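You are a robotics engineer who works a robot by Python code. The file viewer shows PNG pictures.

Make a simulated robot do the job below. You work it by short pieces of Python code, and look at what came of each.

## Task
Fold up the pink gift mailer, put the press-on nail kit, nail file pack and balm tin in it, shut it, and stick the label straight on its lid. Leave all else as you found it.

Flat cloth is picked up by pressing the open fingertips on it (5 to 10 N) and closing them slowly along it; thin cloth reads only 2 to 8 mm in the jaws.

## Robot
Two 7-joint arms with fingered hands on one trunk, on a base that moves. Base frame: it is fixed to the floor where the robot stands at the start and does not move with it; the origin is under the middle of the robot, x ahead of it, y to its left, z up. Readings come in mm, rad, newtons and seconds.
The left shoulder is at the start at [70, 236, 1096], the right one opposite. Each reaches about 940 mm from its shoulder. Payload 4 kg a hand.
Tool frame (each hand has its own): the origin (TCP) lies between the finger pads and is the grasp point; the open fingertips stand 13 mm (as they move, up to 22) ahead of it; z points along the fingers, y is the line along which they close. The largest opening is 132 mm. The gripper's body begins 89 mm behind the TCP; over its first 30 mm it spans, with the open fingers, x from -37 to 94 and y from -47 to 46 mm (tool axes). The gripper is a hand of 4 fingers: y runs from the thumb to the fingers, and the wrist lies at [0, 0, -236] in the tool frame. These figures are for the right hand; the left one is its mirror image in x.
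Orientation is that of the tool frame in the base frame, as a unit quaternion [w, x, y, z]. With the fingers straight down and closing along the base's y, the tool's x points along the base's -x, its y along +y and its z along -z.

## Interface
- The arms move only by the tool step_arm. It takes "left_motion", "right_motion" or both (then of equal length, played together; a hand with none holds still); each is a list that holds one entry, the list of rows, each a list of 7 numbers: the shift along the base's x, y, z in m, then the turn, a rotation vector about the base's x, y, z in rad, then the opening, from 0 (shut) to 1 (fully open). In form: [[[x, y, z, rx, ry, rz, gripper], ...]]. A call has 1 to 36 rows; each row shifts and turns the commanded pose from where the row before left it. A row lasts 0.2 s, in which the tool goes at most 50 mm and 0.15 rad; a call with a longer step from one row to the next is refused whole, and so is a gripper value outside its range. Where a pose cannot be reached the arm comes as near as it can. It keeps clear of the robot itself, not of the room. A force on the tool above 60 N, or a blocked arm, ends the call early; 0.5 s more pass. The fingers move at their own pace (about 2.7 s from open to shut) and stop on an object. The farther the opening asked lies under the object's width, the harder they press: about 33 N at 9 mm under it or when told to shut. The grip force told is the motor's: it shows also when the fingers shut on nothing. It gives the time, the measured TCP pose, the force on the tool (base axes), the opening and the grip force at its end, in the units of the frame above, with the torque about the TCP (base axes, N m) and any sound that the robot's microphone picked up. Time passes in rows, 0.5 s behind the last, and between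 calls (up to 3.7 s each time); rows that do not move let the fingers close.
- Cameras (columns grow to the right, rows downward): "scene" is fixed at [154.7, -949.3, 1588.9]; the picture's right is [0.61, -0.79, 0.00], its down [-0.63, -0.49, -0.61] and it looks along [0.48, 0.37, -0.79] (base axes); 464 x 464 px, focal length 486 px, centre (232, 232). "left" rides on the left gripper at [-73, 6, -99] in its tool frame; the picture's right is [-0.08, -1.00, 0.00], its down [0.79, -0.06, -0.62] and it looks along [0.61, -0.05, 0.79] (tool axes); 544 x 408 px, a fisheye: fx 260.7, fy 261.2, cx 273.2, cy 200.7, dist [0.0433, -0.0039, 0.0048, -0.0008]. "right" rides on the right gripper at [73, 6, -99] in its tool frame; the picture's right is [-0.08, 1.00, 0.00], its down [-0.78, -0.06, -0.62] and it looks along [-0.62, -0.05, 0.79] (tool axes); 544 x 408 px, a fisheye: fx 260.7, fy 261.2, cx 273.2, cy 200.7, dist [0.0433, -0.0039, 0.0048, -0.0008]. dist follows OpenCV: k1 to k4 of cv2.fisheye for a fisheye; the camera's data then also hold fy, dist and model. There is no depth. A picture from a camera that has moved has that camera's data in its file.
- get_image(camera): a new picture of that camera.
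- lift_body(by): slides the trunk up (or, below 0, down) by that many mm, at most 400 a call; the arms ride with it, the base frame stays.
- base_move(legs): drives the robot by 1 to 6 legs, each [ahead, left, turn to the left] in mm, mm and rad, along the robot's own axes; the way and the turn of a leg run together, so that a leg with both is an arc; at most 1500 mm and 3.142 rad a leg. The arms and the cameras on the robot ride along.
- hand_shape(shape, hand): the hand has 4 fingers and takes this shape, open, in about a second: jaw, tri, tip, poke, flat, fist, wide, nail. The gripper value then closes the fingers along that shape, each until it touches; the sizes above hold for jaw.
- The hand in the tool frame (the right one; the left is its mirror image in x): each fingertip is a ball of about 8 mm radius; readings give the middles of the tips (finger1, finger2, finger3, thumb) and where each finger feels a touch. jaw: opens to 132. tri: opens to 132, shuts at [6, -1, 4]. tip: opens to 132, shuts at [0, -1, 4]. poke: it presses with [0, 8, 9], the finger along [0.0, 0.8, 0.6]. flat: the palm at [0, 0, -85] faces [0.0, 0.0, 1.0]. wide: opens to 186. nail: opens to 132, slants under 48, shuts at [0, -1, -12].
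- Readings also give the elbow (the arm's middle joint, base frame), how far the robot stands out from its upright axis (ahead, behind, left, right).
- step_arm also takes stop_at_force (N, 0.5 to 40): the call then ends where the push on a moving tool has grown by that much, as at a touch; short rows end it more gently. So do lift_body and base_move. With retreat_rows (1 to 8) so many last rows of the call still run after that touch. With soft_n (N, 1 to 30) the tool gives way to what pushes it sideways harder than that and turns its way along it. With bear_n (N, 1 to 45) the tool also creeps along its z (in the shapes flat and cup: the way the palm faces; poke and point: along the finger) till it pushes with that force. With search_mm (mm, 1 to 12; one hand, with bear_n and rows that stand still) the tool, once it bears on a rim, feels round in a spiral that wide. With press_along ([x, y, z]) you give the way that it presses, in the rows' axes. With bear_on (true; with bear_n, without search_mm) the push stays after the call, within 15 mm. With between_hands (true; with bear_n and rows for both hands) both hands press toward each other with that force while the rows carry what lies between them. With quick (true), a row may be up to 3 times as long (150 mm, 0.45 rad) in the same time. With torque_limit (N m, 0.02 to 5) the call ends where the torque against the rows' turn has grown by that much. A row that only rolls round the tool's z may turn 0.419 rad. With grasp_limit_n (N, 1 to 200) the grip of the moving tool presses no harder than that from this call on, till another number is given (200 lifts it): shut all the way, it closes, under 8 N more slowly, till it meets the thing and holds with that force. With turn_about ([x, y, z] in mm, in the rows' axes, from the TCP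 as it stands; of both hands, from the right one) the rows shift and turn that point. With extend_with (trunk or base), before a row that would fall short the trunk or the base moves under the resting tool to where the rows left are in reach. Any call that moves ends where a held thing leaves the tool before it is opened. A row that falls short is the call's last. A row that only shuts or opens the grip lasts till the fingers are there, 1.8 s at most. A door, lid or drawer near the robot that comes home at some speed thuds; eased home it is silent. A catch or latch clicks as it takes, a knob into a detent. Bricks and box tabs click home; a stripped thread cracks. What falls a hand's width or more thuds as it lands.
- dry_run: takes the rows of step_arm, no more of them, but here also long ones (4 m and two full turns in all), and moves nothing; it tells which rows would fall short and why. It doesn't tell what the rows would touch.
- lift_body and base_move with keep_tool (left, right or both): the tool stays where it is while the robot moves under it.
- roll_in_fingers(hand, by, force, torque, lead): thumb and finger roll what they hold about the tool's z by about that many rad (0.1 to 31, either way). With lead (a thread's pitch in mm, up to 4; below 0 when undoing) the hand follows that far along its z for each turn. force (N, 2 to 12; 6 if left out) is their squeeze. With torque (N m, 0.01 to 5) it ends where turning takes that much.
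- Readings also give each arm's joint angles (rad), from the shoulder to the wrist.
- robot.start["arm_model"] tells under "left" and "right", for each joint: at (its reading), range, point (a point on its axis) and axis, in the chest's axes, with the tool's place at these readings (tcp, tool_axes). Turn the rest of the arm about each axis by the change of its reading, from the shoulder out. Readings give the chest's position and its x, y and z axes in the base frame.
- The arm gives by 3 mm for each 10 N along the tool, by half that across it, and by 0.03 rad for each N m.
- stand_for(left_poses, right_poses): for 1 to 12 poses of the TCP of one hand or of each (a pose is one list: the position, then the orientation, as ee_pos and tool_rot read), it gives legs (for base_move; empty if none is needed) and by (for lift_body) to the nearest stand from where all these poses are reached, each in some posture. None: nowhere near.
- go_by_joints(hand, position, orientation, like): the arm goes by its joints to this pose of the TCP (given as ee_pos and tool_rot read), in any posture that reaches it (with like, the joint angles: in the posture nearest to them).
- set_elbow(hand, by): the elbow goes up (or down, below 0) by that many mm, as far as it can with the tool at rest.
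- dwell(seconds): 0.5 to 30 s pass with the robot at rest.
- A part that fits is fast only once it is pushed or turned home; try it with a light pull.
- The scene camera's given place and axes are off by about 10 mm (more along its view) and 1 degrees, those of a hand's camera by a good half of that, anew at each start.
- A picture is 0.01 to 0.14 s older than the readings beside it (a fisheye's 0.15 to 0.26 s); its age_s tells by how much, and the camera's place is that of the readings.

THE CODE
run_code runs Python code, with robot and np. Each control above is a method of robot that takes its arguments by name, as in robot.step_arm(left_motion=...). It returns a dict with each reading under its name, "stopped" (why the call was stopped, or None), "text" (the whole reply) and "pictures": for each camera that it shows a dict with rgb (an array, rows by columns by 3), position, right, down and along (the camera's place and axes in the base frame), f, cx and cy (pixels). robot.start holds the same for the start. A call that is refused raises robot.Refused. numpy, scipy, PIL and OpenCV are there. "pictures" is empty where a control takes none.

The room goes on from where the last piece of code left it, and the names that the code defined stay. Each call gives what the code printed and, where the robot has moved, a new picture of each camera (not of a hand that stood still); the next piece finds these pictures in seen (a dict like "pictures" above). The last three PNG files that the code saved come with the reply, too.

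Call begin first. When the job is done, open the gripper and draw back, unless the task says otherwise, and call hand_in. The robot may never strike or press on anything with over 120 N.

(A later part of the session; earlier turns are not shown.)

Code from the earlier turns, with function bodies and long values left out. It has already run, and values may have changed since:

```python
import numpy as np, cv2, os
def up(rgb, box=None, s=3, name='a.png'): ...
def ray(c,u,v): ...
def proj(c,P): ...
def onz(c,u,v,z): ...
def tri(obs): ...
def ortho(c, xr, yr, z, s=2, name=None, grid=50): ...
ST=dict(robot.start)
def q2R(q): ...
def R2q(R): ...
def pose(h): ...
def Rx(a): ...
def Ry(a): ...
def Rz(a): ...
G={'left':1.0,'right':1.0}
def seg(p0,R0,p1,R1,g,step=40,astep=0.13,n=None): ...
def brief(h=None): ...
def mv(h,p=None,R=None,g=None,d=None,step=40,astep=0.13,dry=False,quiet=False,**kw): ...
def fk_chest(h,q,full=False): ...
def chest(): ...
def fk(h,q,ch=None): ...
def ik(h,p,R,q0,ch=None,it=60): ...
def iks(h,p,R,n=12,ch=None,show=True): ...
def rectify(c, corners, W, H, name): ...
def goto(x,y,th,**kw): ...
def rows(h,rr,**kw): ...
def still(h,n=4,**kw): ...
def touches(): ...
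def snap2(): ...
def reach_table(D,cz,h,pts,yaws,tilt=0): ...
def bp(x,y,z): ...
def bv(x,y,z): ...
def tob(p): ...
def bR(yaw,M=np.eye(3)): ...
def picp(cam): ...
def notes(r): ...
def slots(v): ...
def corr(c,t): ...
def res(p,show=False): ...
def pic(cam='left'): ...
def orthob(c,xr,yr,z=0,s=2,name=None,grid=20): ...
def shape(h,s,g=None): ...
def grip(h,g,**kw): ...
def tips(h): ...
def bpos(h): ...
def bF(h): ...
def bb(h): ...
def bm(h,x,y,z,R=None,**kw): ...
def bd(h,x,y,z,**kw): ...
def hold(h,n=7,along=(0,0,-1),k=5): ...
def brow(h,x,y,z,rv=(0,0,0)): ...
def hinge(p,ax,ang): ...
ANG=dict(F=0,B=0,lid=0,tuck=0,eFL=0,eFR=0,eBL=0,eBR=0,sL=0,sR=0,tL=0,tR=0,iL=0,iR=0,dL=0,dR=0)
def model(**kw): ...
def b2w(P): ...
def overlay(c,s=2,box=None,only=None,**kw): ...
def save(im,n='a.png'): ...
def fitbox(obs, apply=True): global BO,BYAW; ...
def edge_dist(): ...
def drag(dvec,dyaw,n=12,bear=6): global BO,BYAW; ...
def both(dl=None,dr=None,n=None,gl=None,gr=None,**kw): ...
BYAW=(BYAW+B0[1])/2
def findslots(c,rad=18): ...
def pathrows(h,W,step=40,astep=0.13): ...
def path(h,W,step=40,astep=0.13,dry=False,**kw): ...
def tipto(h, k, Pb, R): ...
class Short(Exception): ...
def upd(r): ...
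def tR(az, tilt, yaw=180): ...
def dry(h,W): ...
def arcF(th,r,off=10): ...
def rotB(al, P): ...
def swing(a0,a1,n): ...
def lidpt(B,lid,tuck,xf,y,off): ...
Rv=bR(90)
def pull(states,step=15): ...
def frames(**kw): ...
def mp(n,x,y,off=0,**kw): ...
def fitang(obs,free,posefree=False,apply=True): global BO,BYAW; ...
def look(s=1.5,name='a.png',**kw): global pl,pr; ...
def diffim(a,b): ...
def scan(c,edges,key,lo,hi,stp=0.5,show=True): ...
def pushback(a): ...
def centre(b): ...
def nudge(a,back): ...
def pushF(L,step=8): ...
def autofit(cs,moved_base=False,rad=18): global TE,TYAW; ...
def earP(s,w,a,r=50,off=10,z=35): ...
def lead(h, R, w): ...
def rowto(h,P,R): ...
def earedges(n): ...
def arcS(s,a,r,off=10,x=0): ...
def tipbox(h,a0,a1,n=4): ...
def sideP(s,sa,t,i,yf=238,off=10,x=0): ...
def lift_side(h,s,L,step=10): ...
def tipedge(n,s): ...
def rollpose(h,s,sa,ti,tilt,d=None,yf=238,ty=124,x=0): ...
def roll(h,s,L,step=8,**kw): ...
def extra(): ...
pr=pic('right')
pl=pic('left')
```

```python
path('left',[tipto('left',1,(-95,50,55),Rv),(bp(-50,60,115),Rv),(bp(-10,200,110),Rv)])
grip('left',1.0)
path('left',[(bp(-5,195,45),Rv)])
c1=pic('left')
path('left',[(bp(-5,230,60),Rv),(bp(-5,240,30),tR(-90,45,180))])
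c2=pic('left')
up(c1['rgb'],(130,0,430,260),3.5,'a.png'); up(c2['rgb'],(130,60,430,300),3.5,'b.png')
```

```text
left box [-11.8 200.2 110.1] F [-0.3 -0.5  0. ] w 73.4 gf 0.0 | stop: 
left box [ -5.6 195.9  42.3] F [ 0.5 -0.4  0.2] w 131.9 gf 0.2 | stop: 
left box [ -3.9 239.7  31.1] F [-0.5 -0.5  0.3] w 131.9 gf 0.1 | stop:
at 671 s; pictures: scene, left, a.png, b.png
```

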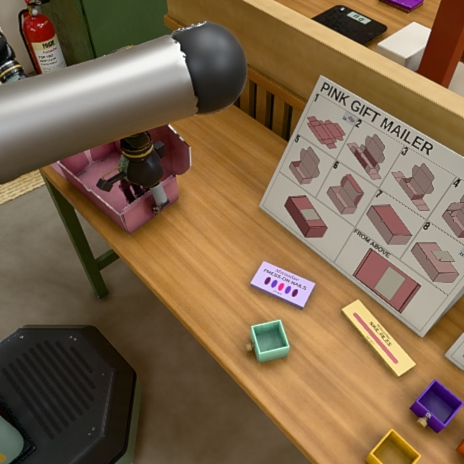

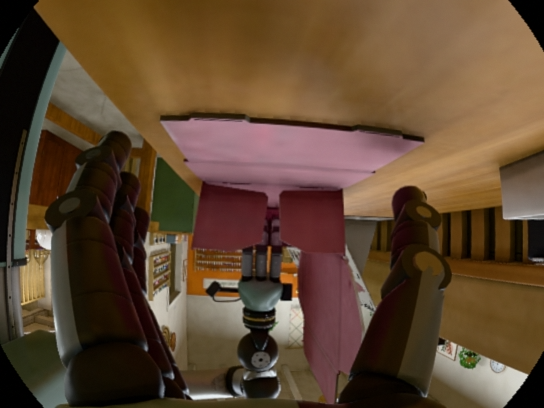

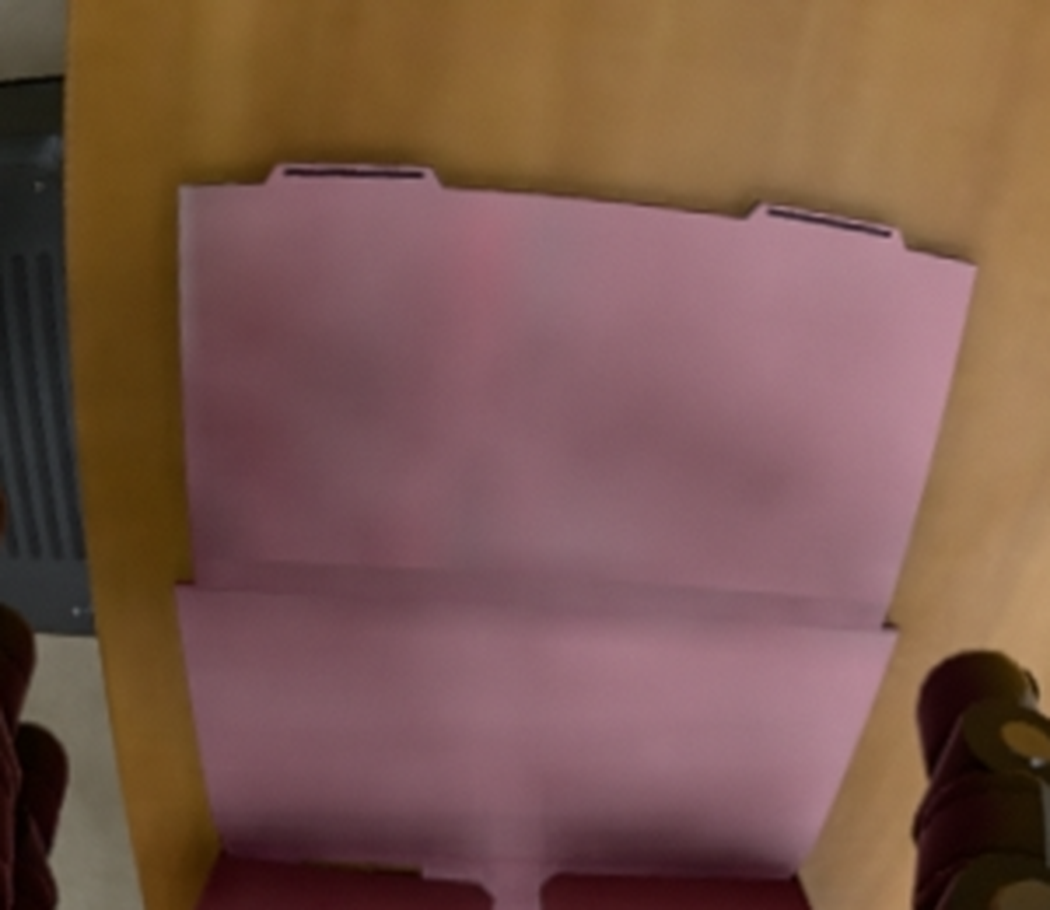

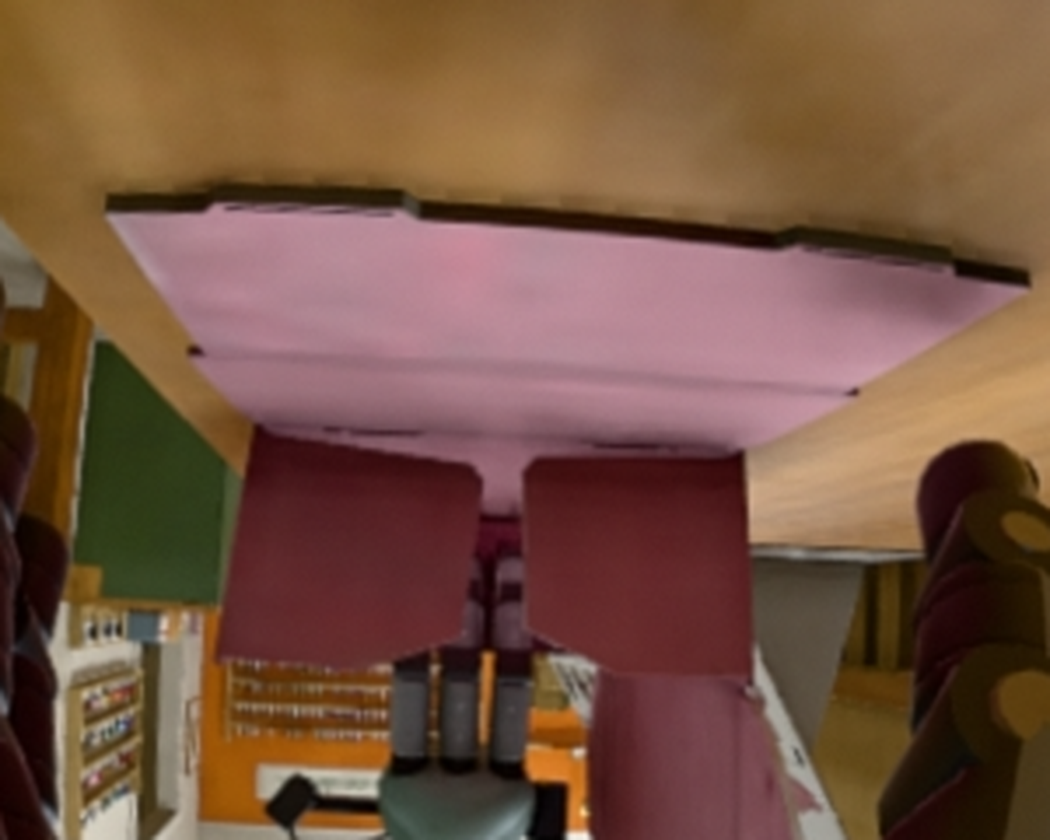

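```python
path('left',[(bp(-5,235,90),tR(-90,20,180)),(bp(-5,200,120),Rv)])
orthob(c1,(-85,85),(95,270),0,6,'a.png',grid=10);
```

```text
left box [ -4.  200.1 121.1] F [ 0.3 -0.1 -0.6] w 131.9 gf 0.1 | stop:
at 674 s; pictures: scene, left, a.png
```

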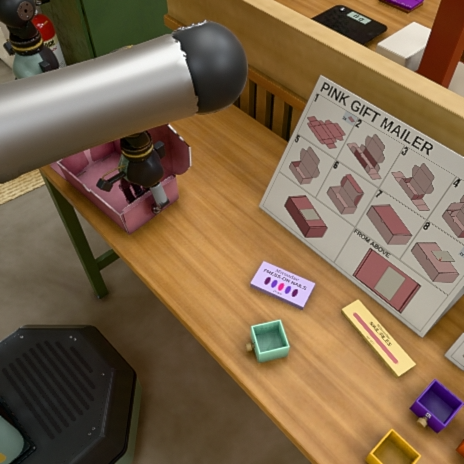

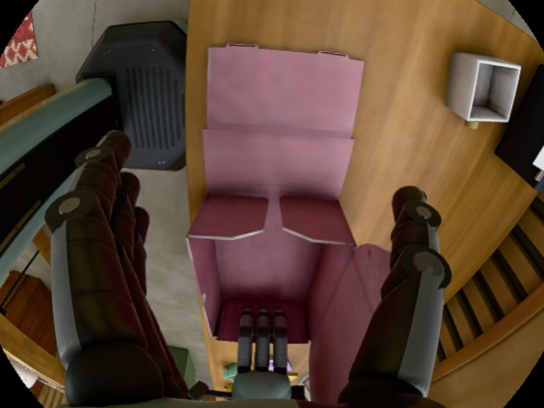

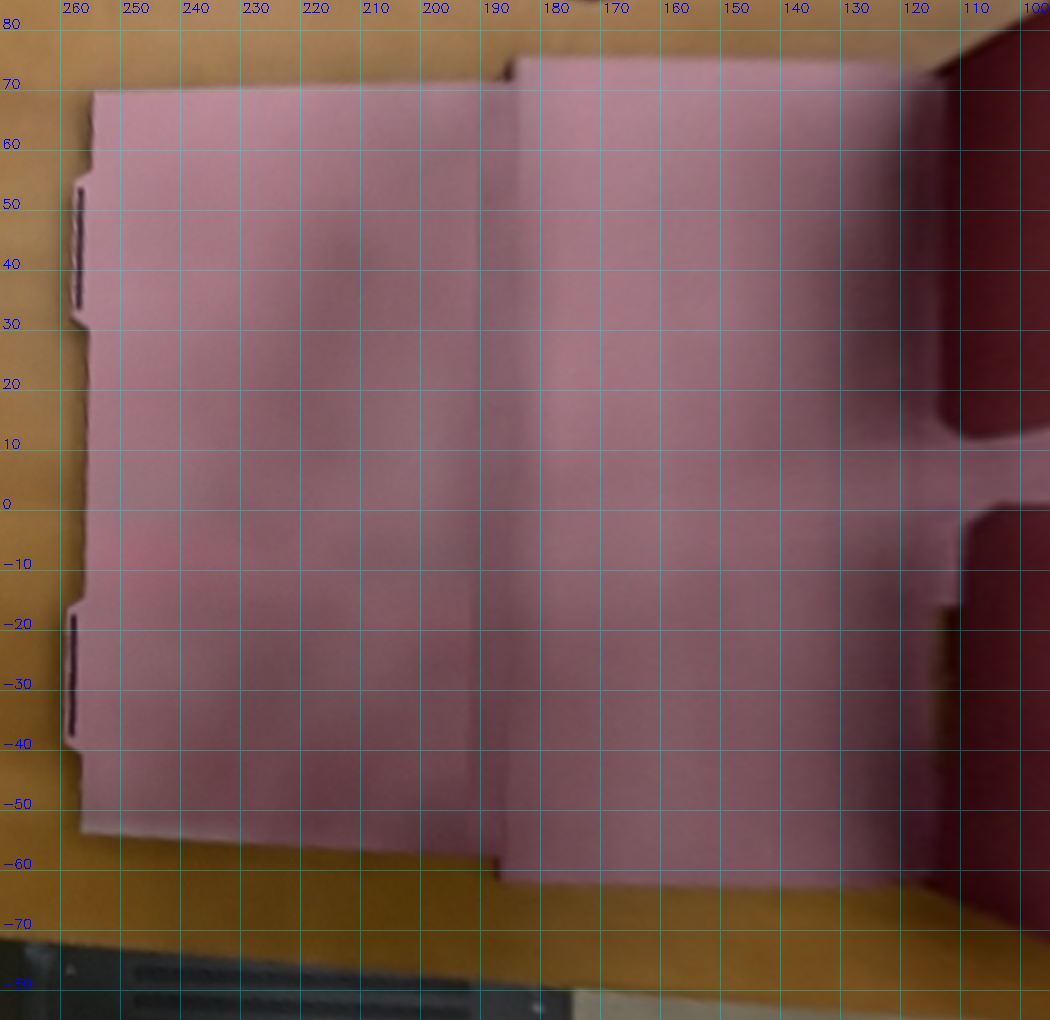

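```python
pl=pic('left'); pr=pic('right')
fitang([(pl,209,47,'iL',-63,253.5),(pl,364,61,'iL',63,253.5),(pl,203,129,'sL',-70,182),(pl,354,139,'sL',70,182),(pl,188,237,'F',-137,110.5),(pl,355,245,'B',137.5,110.5),(pl,215,341,'F',-137,-110.5),(pr,242,36,'F',-137,-110.5)][:7],['F','B'],posefree=True)
grip('left',0.45); path('left',[(bp(-2,50,115),Rv),(bp(-2,50,40),Rv)]); bd('left',0,0,-35,step=5,stop_at_force=4); hold('left',25,k=10)
look(sR=89,tR=86,iR=86); print(tips('right'))
```

```text
{'F': np.float64(85.6), 'B': np.float64(89.1)} [ 594.  -280.1   -5.6] res [-0.8  0.1  0.1 -0.9  0.1 -1.1  1.1 -1.   0.3  2.3  0.   2.4 -0.7 -2. ]
left box [-2.5 48.2 40.5] F [ 0.2 -0.4 -0.1] w 59.7 gf 0.0 | stop: 
left box [-2.1 49.9 14. ] F [-0.   0.2  0.3] w 59.7 gf 0.1 | stop: stopped in row 7 (left hand): the force on the tool changed by as much
left box [-2.  49.6 13.6] F [-1.   3.6 22.7] w 59.3 gf 0.0 | stop: 
[[ -29.7  -91.2   28.3]
 [  -6.7  -91.9   28. ]
 [  16.3  -91.2   28.1]
 [  -6.2 -125.6   29. ]]
at 682 s; pictures: scene, left, a.png
```

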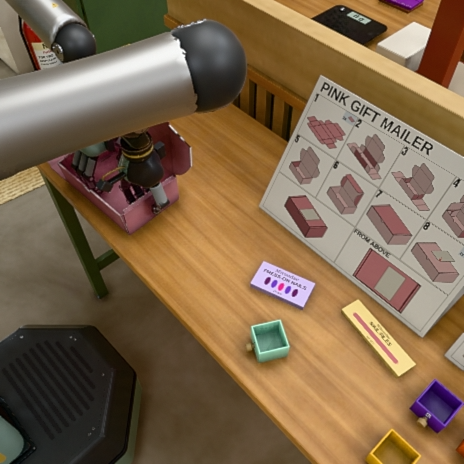

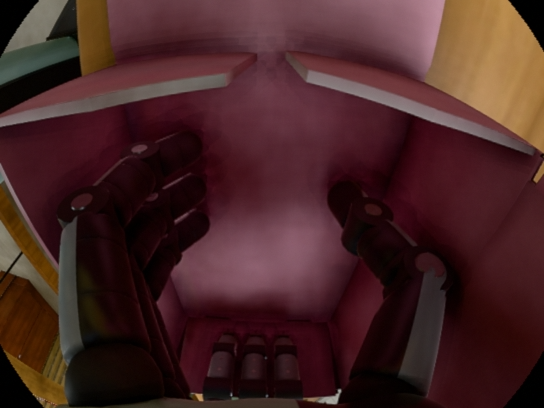

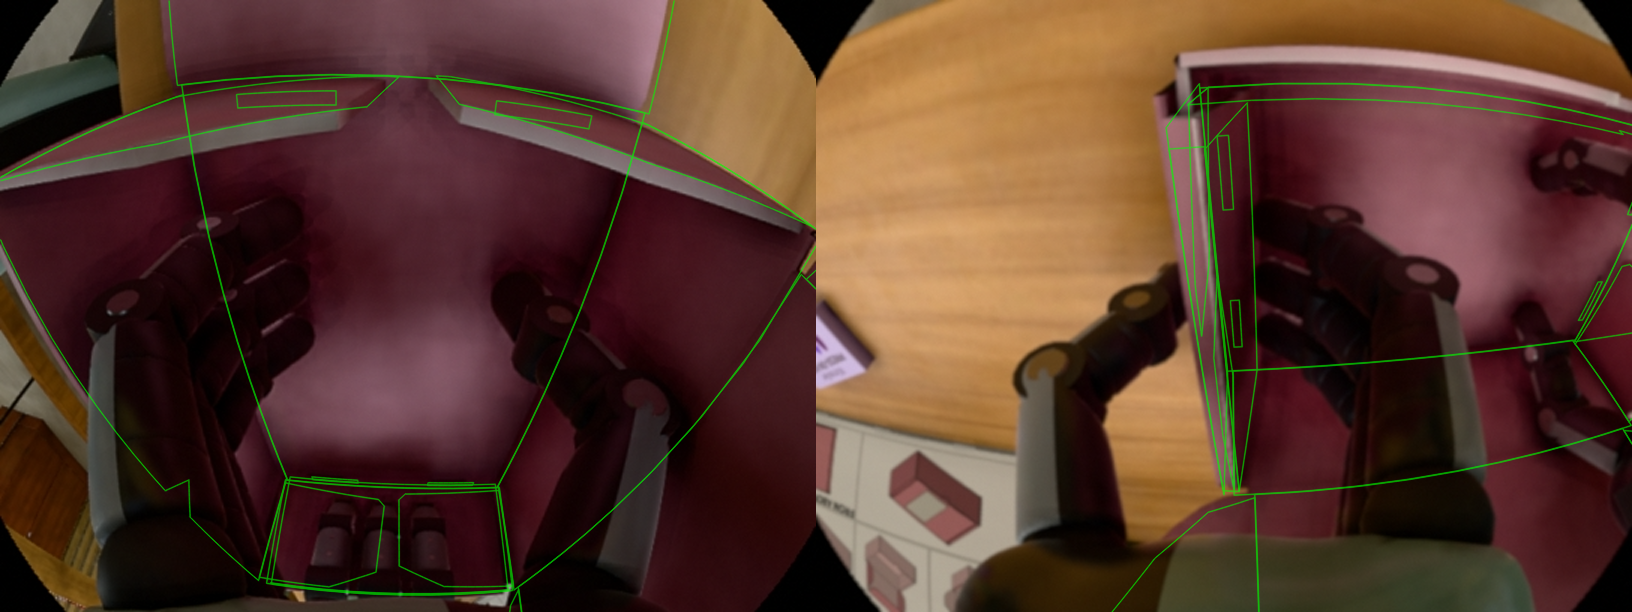

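```python
fitang([(pr,229,63,'sR',-70,-182),(pr,254.5,78,'iR',-65.5,-188.5),(pr,243,38.5,'F',-137,-110.5),(pr,272,328,'iR',65.5,-188.5),(pl,187,318,'base',-68.5,-110),(pl,332,323,'base',68.5,-110),(pl,121,57,'base',-68.5,113.5)][:6]+[(pl,128,60,'base',-68.5,113.5)][:0],['F','sR'],posefree=True,apply=False)
G['right']=0.3
rows('right',[brow('right',0.4,-2.2,-2.4)]*5+[brow('right',0,0,0)]*3,grasp_limit_n=200); bb('right'); print(tips('right'))
log=[]
for i in range(16):
    rows('right',[brow('right',0,-1.2,0)]+[brow('right',0,0,0)]*4); F=bF('right'); log.append((tips('right')[:3,1].mean().round(1),*F)); print(log[-1],bpos('right')); extra() if 'sound' in ST['text'] else None
    if F[1]>11: break
pr=pic('right'); up(pr['rgb'],(170,20,350,200),5,'a.png')
```

```text
{'F': np.float64(84.1), 'sR': np.float64(88.9)} [ 592.4 -283.    -7.7] res [-3.9  1.6  3.3  1.7  0.6 -0.   1.2 -4.9 -1.5 -1.2 -7.   1.8]
right box [  -4.3 -117.4   21.8] F [-0.1  0.6  0.5] w 39.2 gf 0.0 | stop: 
[[ -27.9  -88.9   17.4]
 [  -3.9  -89.2   16.6]
 [  18.3  -89.4   16.5]
 [  -4.4 -146.4   17.5]]
(np.float64(-90.8), np.float64(-0.1), np.float64(1.1), np.float64(0.1)) [  -3.  -119.    21.9]
(np.float64(-90.7), np.float64(-0.4), np.float64(1.1), np.float64(-0.0)) [  -2.9 -119.    19.7]
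(np.float64(-92.5), np.float64(-0.3), np.float64(1.2), np.float64(0.0)) [  -2.8 -120.8   20.7]
(np.float64(-94.8), np.float64(-0.5), np.float64(1.0), np.float64(0.2)) [  -3.8 -123.    21.1]
(np.float64(-94.5), np.float64(-0.5), np.float64(1.2), np.float64(-0.6)) [  -3.6 -122.7   20.6]
(np.float64(-96.2), np.float64(-0.5), np.float64(0.7), np.float64(0.1)) [  -3.3 -124.4   20.4]
(np.float64(-97.3), np.float64(-0.1), np.float64(1.2), np.float64(-0.1)) [  -3.4 -125.5   19.8]
(np.float64(-98.9), np.float64(-0.4), np.float64(1.9), np.float64(0.0)) [  -2.5 -127.3   20. ]
(np.float64(-99.0), np.float64(0.3), np.float64(2.4), np.float64(0.1)) [  -2.9 -127.5   19.7]
(np.float64(-99.2), np.float64(0.2), np.float64(3.8), np.float64(-0.2)) [  -3.9 -127.3   21.4]
(np.float64(-99.6), np.float64(0.3), np.float64(6.2), np.float64(-0.2)) [  -3.9 -127.7   21.4]
(np.float64(-99.7), np.float64(0.5), np.float64(6.8), np.float64(-1.7)) [  -3.3 -127.8   20.7]
(np.float64(-101.9), np.float64(0.1), np.float64(9.0), np.float64(-1.7)) [  -4.3 -130.2   20.8]
(np.float64(-102.2), np.float64(0.2), np.float64(9.9), np.float64(-2.8)) [  -4.1 -130.4   20.7]
(np.float64(-102.3), np.float64(0.8), np.float64(11.0), np.float64(-3.1)) [  -4.  -130.3   21.2]
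(np.float64(-103.4), np.float64(0.5), np.float64(12.3), np.float64(-2.2)) [  -3.4 -131.9   22.6]
at 706 s; pictures: scene, right, a.png
```

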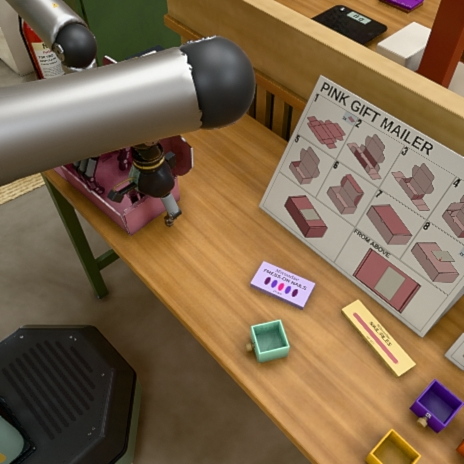

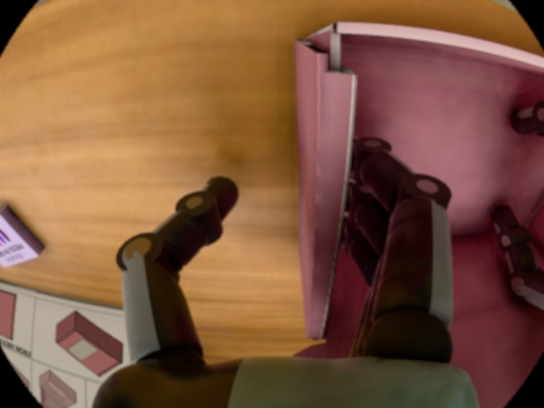

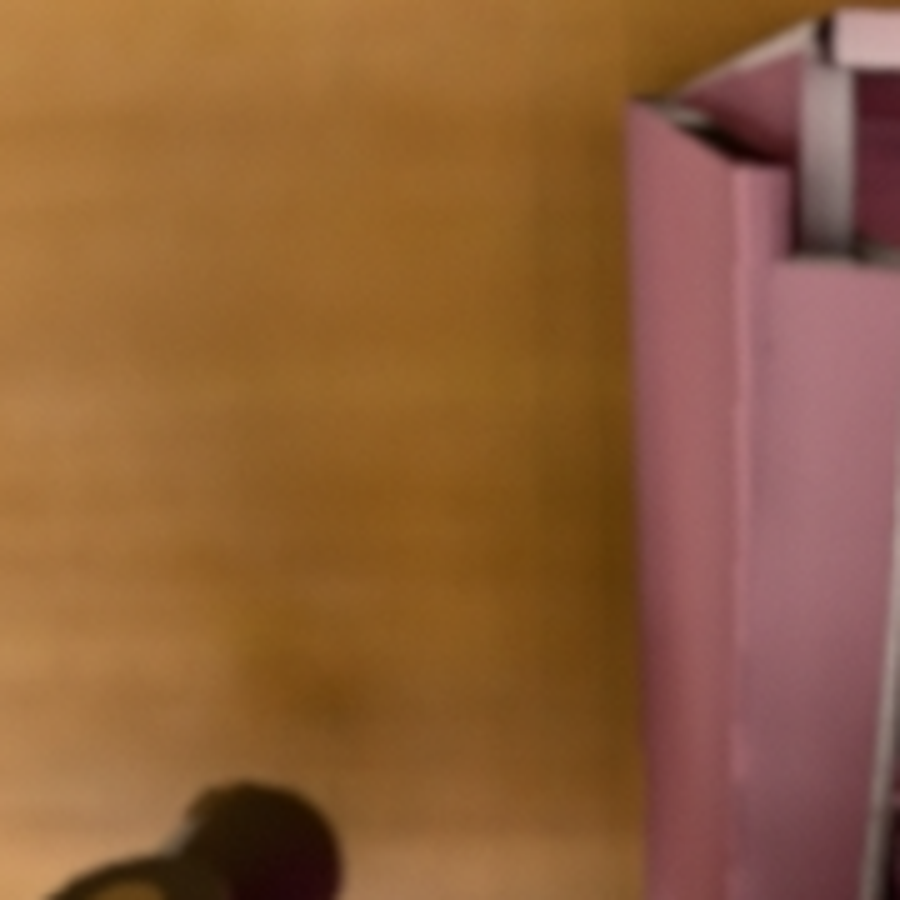

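```python
for i in range(9):
    rows('right',[brow('right',0,2.5,0)]+[brow('right',0,0,0)]*4); print(tips('right')[:3,1].mean().round(1),bF('right'),[t is not None for t in (ST.get('right_touch') or [])])
pl=pic('left'); pr=pic('right'); up(pr['rgb'],(200,10,400,210),4.5,'a.png')
a=pl['rgb'][290:360,170:360].astype(float); a=np.clip((a/255)**0.6*330,0,255).astype(np.uint8); up(a,None,6,'b.png')
```

```text
-103.8 [ 1.2  9.4 -3.2] [True, True, True, False]
-103.2 [ 1.4  6.1 -1.9] [True, True, True, False]
-100.6 [ 0.9  2.6 -0.2] [True, False, False, False]
-98.6 [0.3 0.8 0.1] [True, False, False, False]
-96.6 [0.2 0.7 0. ] [True, False, False, False]
-93.8 [0.  0.8 0.5] [True, False, False, False]
-92.1 [0.3 0.4 0.1] [True, False, False, False]
-88.8 [0.1 0.5 0.2] [True, False, False, False]
-86.8 [0.4 0.5 0.4] [True, False, False, False]
at 718 s; pictures: scene, right, a.png, b.png
```

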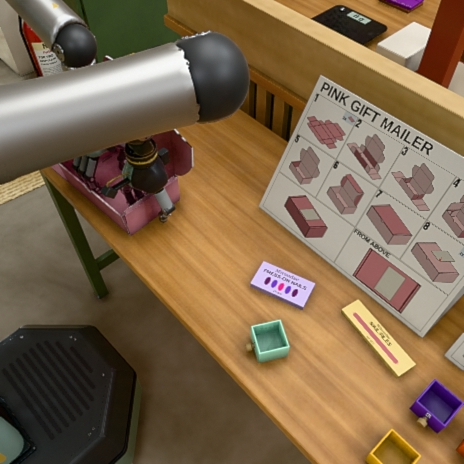

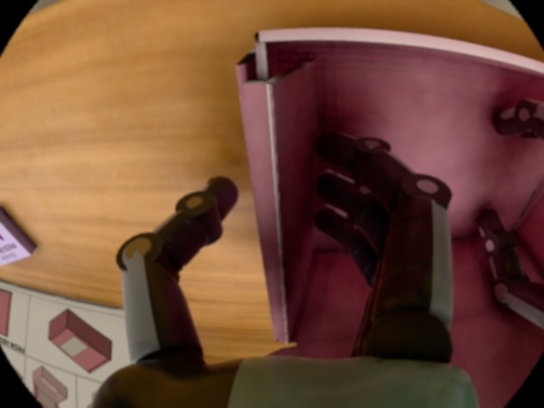

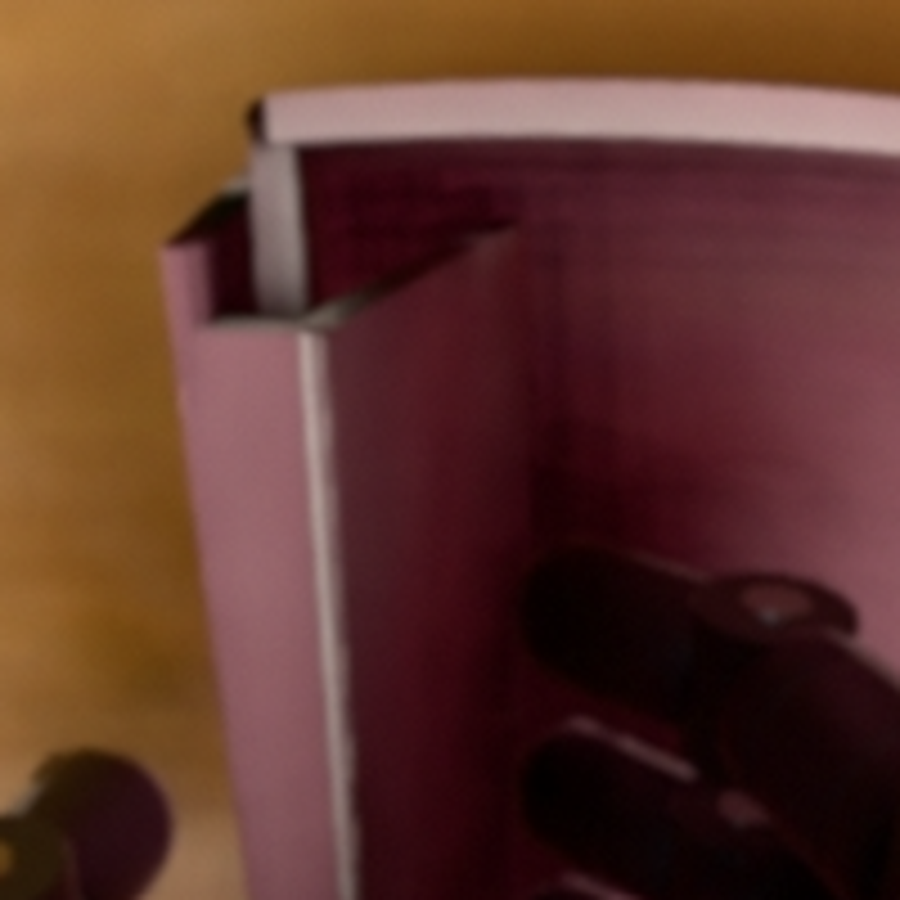

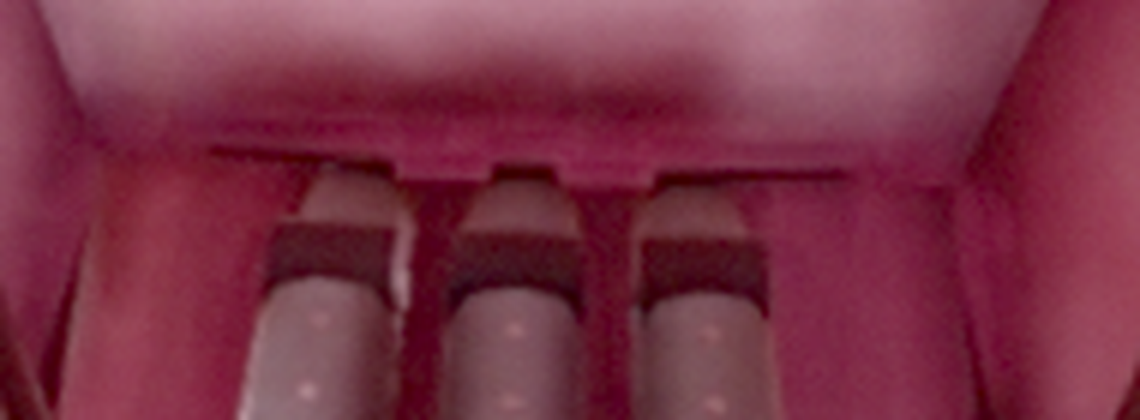

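```python
def ony(c,u,v,y):
    o=tob(c['position']); d=Rz(BYAW).T@ray(c,u,v); return (o+d*(y-o[1])/d[1]).round(1)
def trib(obs): p,e=tri(obs); return tob(p).round(1),e
for y in(-86,-89,-92): print('edge',ony(pl,170+450/6,290+182/6,y),'tab',ony(pl,170+290/6,290+155/6,y),ony(pl,170+760/6,290+176/6,y))
print('foot front corner',trib([(pl,170+105/6,290+152/6),(pr,200+520/4.5,10+228/4.5)]))
a=pl['rgb'][280:408,150:380].astype(float); a=np.clip((a/255)**0.6*300,0,255).astype(np.uint8); up(a,None,5,'b.png')
save(np.hstack([overlay(pl,4,(150,280,380,408),sR=88,tR=84,iR=84),overlay(pr,4,(200,10,330,138),sR=88,tR=84,iR=84)]),'a.png')
```

```text
edge [-13.7 -86.    9.7] tab [-36.9 -86.    7.1] [ 30.6 -86.    7.5]
edge [-13.9 -89.    8.3] tab [-37.4 -89.    5.6] [ 31.1 -89.    6. ]
edge [-14.  -92.    6.9] tab [-37.9 -92.    4.1] [ 31.6 -92.    4.6]
foot front corner (array([-66.4, -93.7,   5.6]), array([0.3, 0.3]))
at 718 s; pictures: b.png, a.png
```

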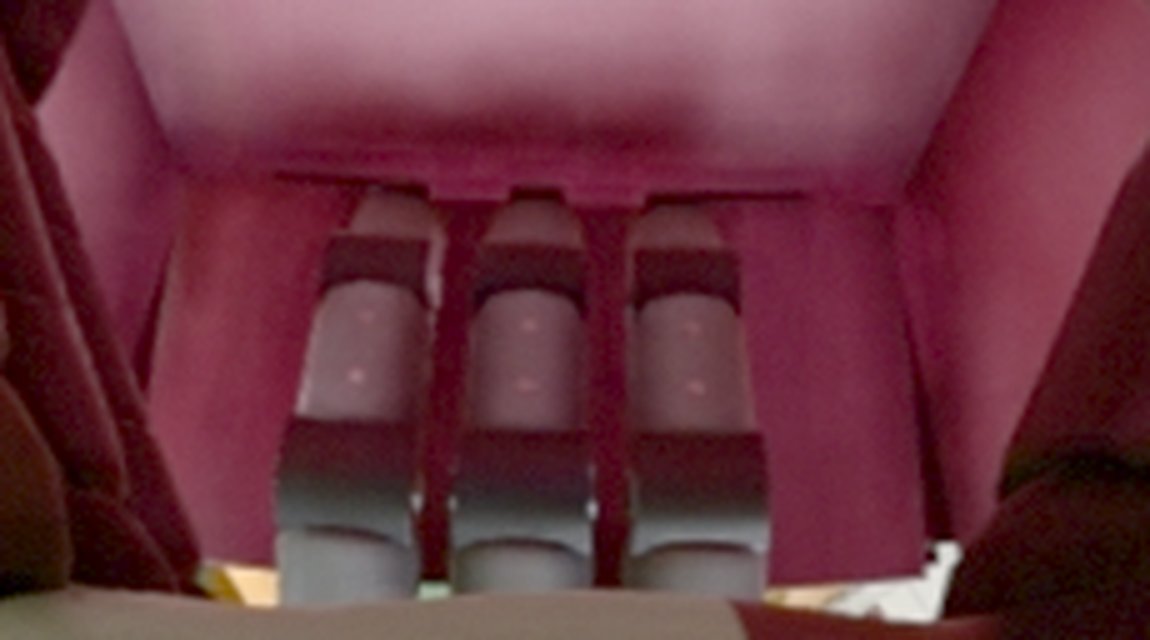

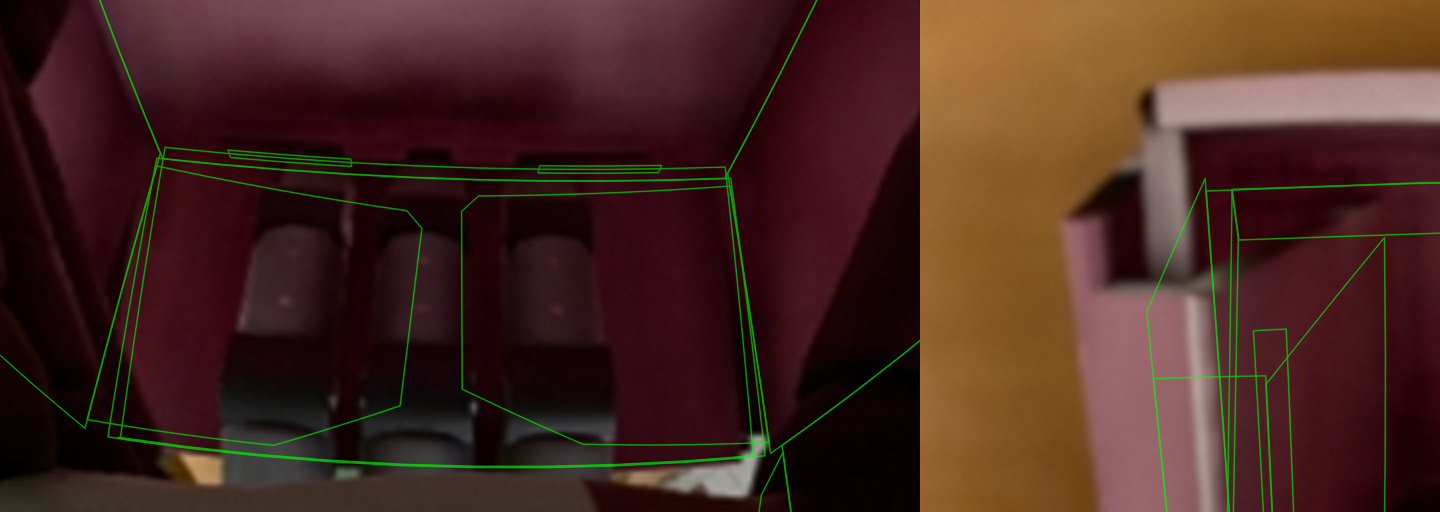

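```python
HZ=-1.15
def frames(**kw):
    A=dict(ANG); A.update(kw); T={'base':np.eye(4)}
    T['F']=hinge([-68.5,0,HZ],[0,1,0],A['F']); T['B']=hinge([68.5,0,HZ],[0,-1,0],A['B'])
    T['lid']=T['B']@hinge([137.5,0,HZ],[0,-1,0],A['lid']); T['tuck']=T['lid']@hinge([272,0,HZ],[0,-1,0],A['tuck'])
    for s,n in ((1,'L'),(-1,'R')):
        T['eF'+n]=T['F']@hinge([0,s*110.5,HZ],[s,0,0],A['eF'+n]); T['eB'+n]=T['B']@hinge([0,s*110.5,HZ],[s,0,0],A['eB'+n])
        T['d'+n]=T['lid']@hinge([0,s*102,HZ],[s,0,0],A['d'+n])
        T['s'+n]=hinge([0,s*113.3,HZ],[s,0,0],A['s'+n]); T['t'+n]=T['s'+n]@hinge([0,s*182,HZ],[s,0,0],A['t'+n]); T['i'+n]=T['t'+n]@hinge([0,s*188,HZ],[s,0,0],A['i'+n])
    return T
def model(**kw):
    T=frames(**kw); P={}
    def add(n,f,pts,z=HZ): P[n]=(np.array([[x,y,z,1] for x,y in pts],float)@T[f].T)[:,:3]
    rect=lambda x0,x1,y0,y1:[(x0,y0),(x1,y0),(x1,y1),(x0,y1)]
    add('base','base',rect(-68.5,68.5,-113.3,113.3),0)
    add('F','F',[(-68.5,-110.5),(-137,-110.5),(-137,-11),(-127,0),(-137,11),(-137,110.5),(-68.5,110.5)])
    add('B','B',rect(68.5,137.5,-110.5,110.5)); add('lid','lid',rect(137.5,272,-102,102))
    add('tuck','tuck',[(272,-97.5),(315,-97.5),(328,-92),(333,-80),(333,80),(328,92),(315,97.5),(272,97.5)])
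    for s,n in ((1,'L'),(-1,'R')):
        ear=[(72,110.5),(72,171),(76,175),(119,175),(132,150),(135,110.5)]
        if ANG['t'+n]<60: 
            add('eF'+n,'eF'+n,[(-x,s*y) for x,y in ear]); add('eB'+n,'eB'+n,[(x,s*y) for x,y in ear])
        add('d'+n,'d'+n,[(x,s*y) for x,y in [(139,102),(145,121),(165,141),(197,161),(244,161),(264,102)]])
        add('s'+n,'s'+n,rect(-70,70,s*113.3,s*182)); add('t'+n,'t'+n,rect(-66,66,s*182,s*188))
        add('i'+n,'i'+n,[(-65.7,s*188),(65.7,s*188),(63,s*253.4),(-63,s*253.4)])
        for k,sx in enumerate((1,-1)): add('slot%d'%k+n,'base',rect(sx*22,sx*51,s*105,s*109),0)
    return P
bd('right',0,0,95,step=8); bd('right',0,-15,5)
ANG.update(sR=88,tR=70,iR=70)
look(s=1.6)
```

```text
right box [  -3.8 -114.7  114.9] F [ 0.  -0.3  0.2] w 39.2 gf 0.0 | stop: 
right box [  -4.4 -132.2  119.6] F [0.4 0.  0.2] w 39.2 gf 0.0 | stop:
at 722 s; pictures: scene, right, a.png
```

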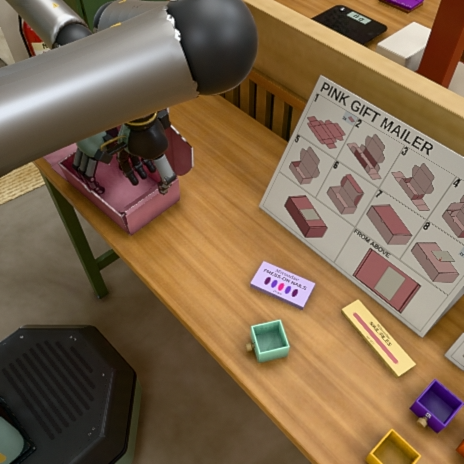

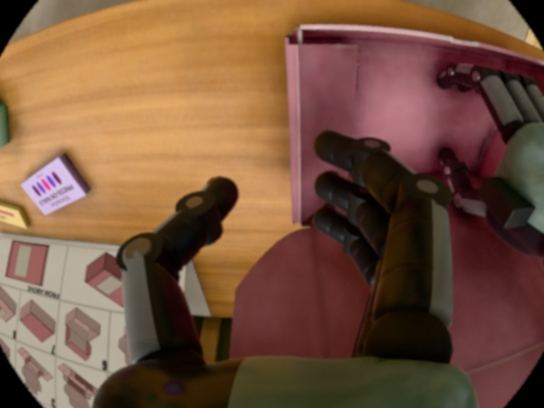

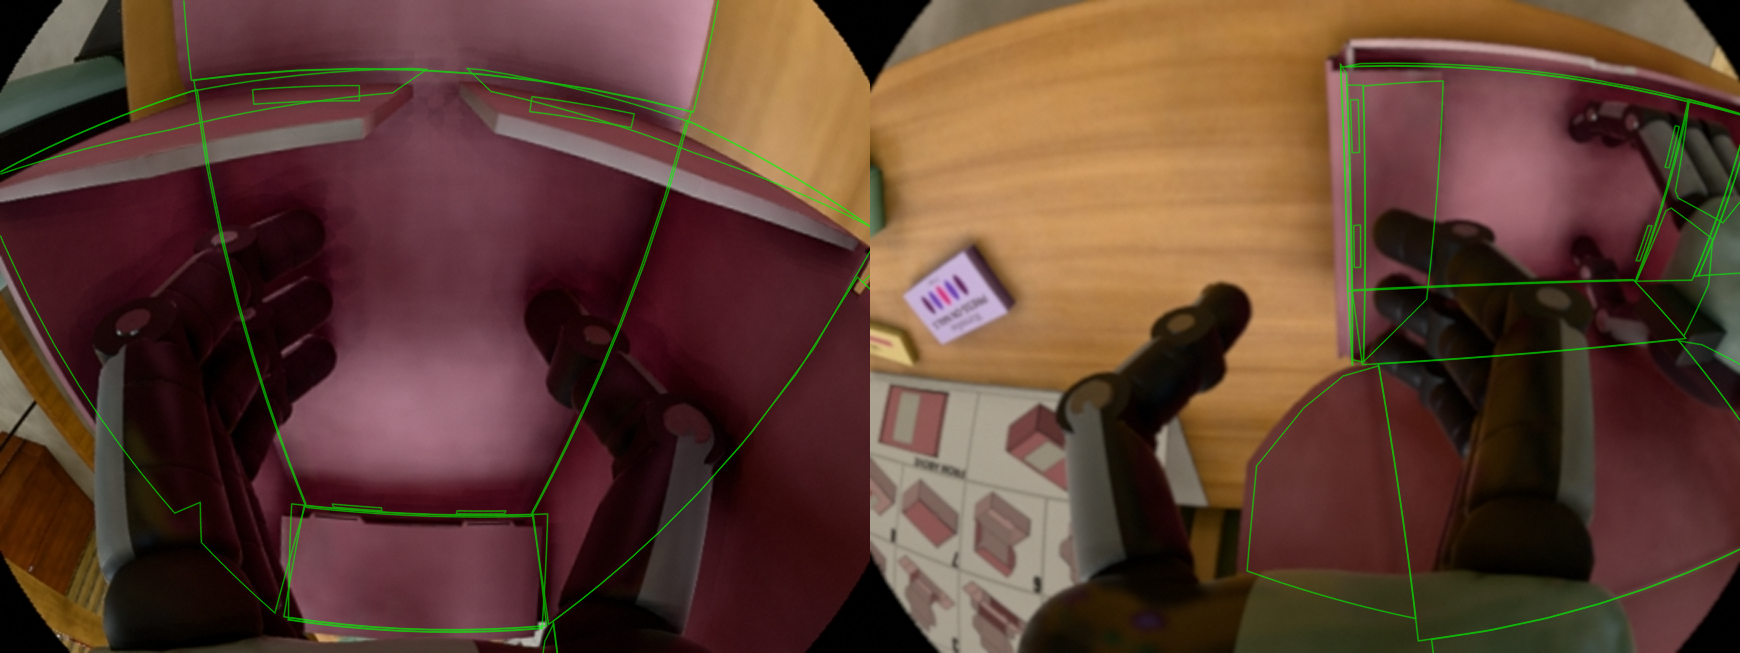

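```python
ANG.update(tR=85,iR=55)
fitang([(pr,286.5,38,'sR',-70,-182),(pr,294,224,'sR',70,-182),(pr,358,46,'iR',-63,-253.4),(pr,301,27,'F',-137,-110.5),(pl,176,323,'iR',-63,-253.4),(pl,335,327,'iR',63,-253.4),(pl,538,151,'eBL',135,110.5),(pl,113,55,'sL',-70,113.3),(pl,428,80,'sL',70,113.3)][:7],['F','sR','iR','B'],posefree=True)
look(s=1.6)
```

```text
{'F': np.float64(83.3), 'sR': np.float64(84.5), 'iR': np.float64(50.7), 'B': np.float64(85.2)} [ 589.3 -282.5   -5.6] res [-1.4  0.5 -1.3  0.1  0.9 -1.2 -0.2  0.  -0.7 -3.5  1.9 -0.3  0.  -0.1]
at 722 s; pictures: a.png
```

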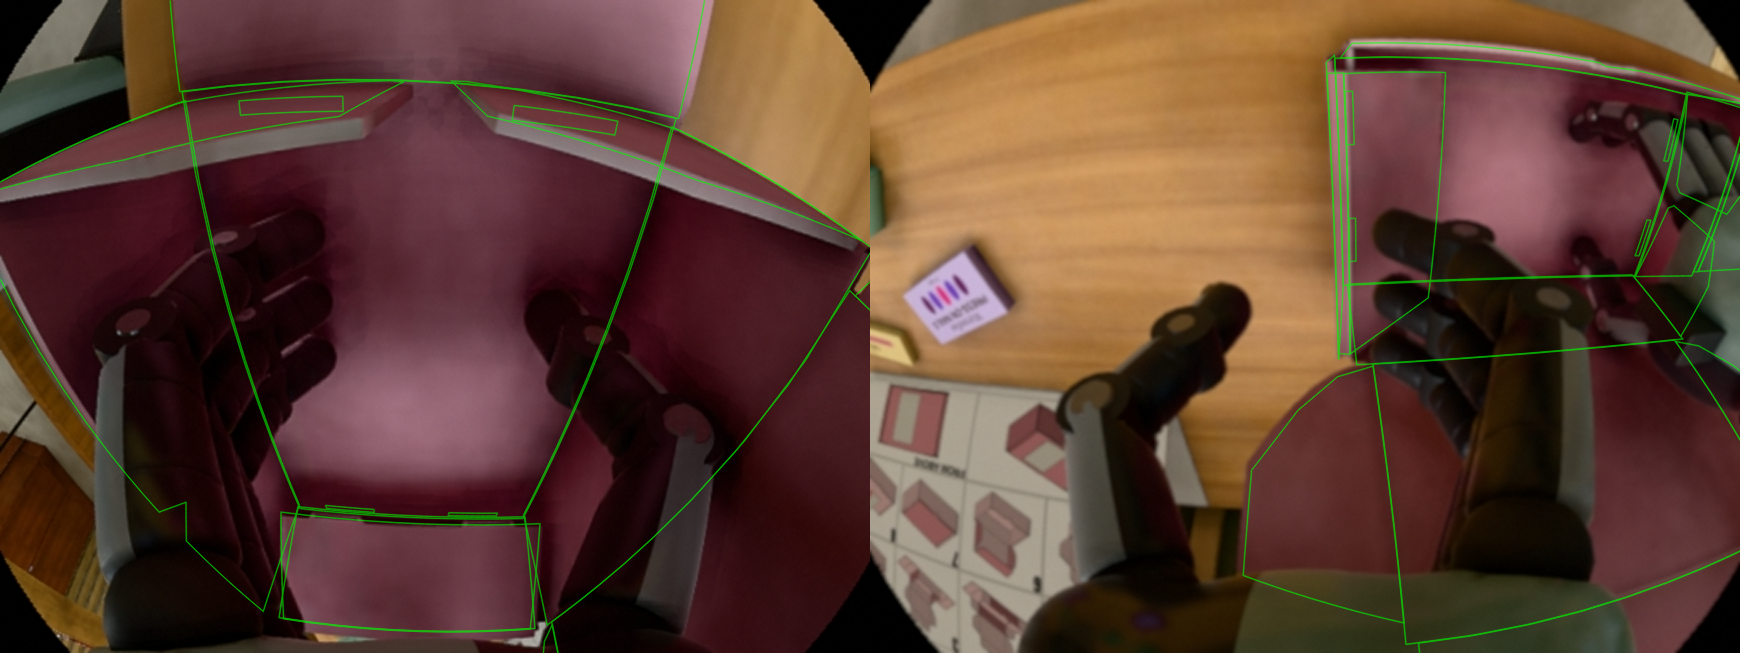

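```python
def onzb(c,u,v,z): return tob(onz(c,u,v,783+z)).round(1)
print(onzb(pr,301,130,69),onzb(pr,289.5,130,69),onzb(pr,299,46,69),onzb(pr,287,46,69))
Rp=tR(90,12,270)
path('right',[tipto('right',1,(-2,-110,92),Rp)],step=15)
bd('right',0,0,-20,step=2,stop_at_force=3); print(tips('right'),ST.get('right_touch'))
hold('right',8); print(ST.get('right_touch'))
pr=pic('right'); up(pr['rgb'],(220,10,420,290),4)
```

```text
[ -12.8 -112.4   69. ] [ -13.2 -119.8   69. ] [ -65.4 -112.1   69. ] [ -65.7 -118.9   69. ]
right box [  -3.5 -135.8   90.8] F [ 1.  -0.5  0.6] w 39.2 gf 0.0 | stop: 
right box [  -2.  -136.2   77.4] F [-0.5 -0.4  1. ] w 38.7 gf 0.0 | stop: stopped in row 10 (right hand): the force on the tool changed by as mu
[[ -24.7 -107.4   77. ]
 [  -1.5 -108.    78.5]
 [  21.1 -106.7   77.2]
 [  -2.1 -163.7   67.3]] [[22.6, 23.0, 9.6], None, [-23.1, 22.4, 10.3], None]
right box [  -2.4 -136.1   76.2] F [-1.1  1.3  4.8] w 39.4 gf 0.1 | stop: 
[[23.7, 22.3, 9.6], [-0.3, 23.0, 8.8], [-23.1, 23.2, 8.8], None]
at 727 s; pictures: scene, right, a.png
```

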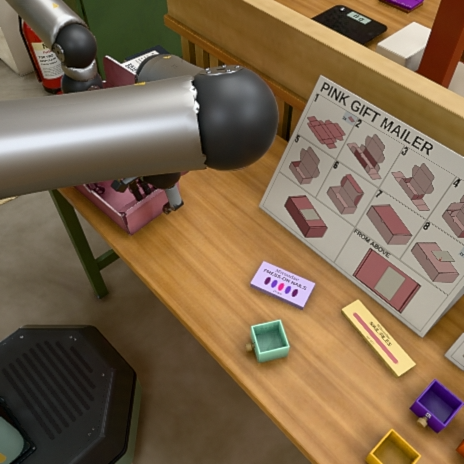

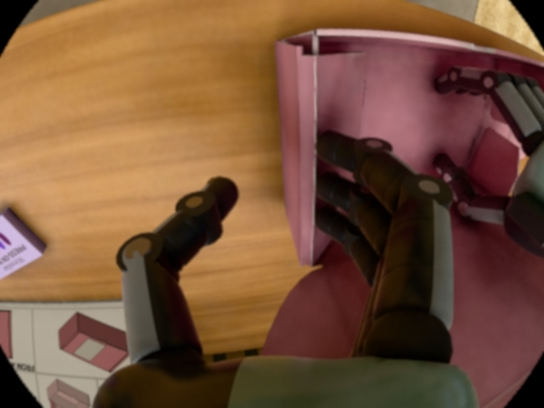

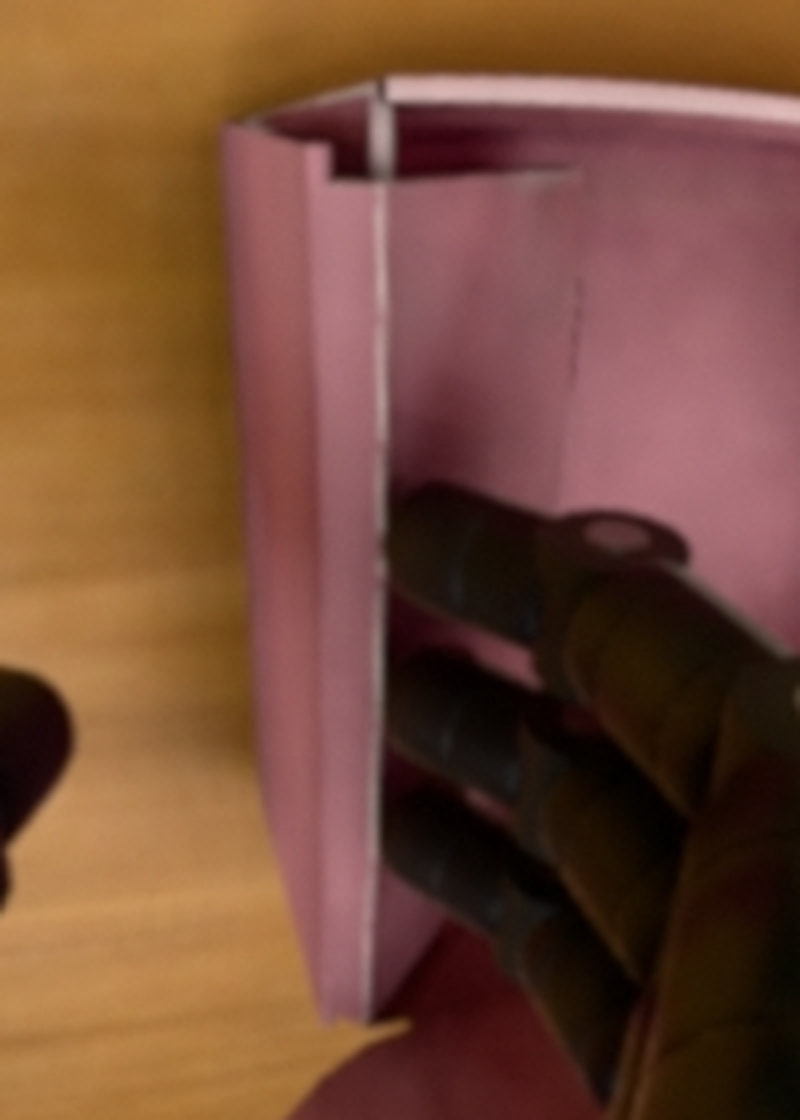

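```python
bd('right',0,0,8); path('right',[tipto('right',1,(-2,-111,86),Rp)],step=5)
bd('right',0,0,-14,step=2,stop_at_force=3); hold('right',10,k=8); print(tips('right')[:3],ST.get('right_touch'))
bd('left',0,0,25); bm('left',-4,55,125,Rv)
path('left',[(bp(-20,55,125),bR(135)),(bp(-4,45,125),bR(180))]); grip('left',0.8)
print(ST['left_fingertips'])
look()
```

```text
right box [  -3.2 -135.1   78.9] F [-0.8 -0.2  0. ] w 38.5 gf 0.0 | stop: 
right box [  -2.2 -139.6   84.8] F [ 0.4 -0.5  0.5] w 38.5 gf 0.1 | stop: 
right box [  -3.1 -138.9   77.5] F [-1.   0.2  0.9] w 38.8 gf 0.2 | stop: stopped in row 6 (right hand): the force on the tool changed by as muc
right box [  -1.7 -136.9   76.4] F [-1.6  0.8  8. ] w 38.2 gf 0.2 | stop: 
[[ -24.8 -108.5   75.9]
 [  -1.3 -108.8   77.2]
 [  20.9 -108.5   77.1]] [[23.1, 25.8, 11.3], [0.1, 24.1, 10.5], [-23.4, 24.1, 10.2], None]
left box [ 1.1 52.6 28.9] F [ 0.3  0.6 -0.7] w 57.6 gf 0.0 | stop: 
left box [ -3.2  53.4 124.7] F [-0.2  1.2 -0.3] w 59.4 gf 0.0 | stop: 
left box [ -3.3  45.9 125.5] F [ 0.4  0.7 -0.2] w 59.4 gf 0.0 | stop: 
[[-23.7, 60.0, 5.3], [-0.9, 59.9, 6.2], [22.1, 60.5, 5.7], [0.4, -61.9, 3.9]]
at 739 s; pictures: scene, left, a.png
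```

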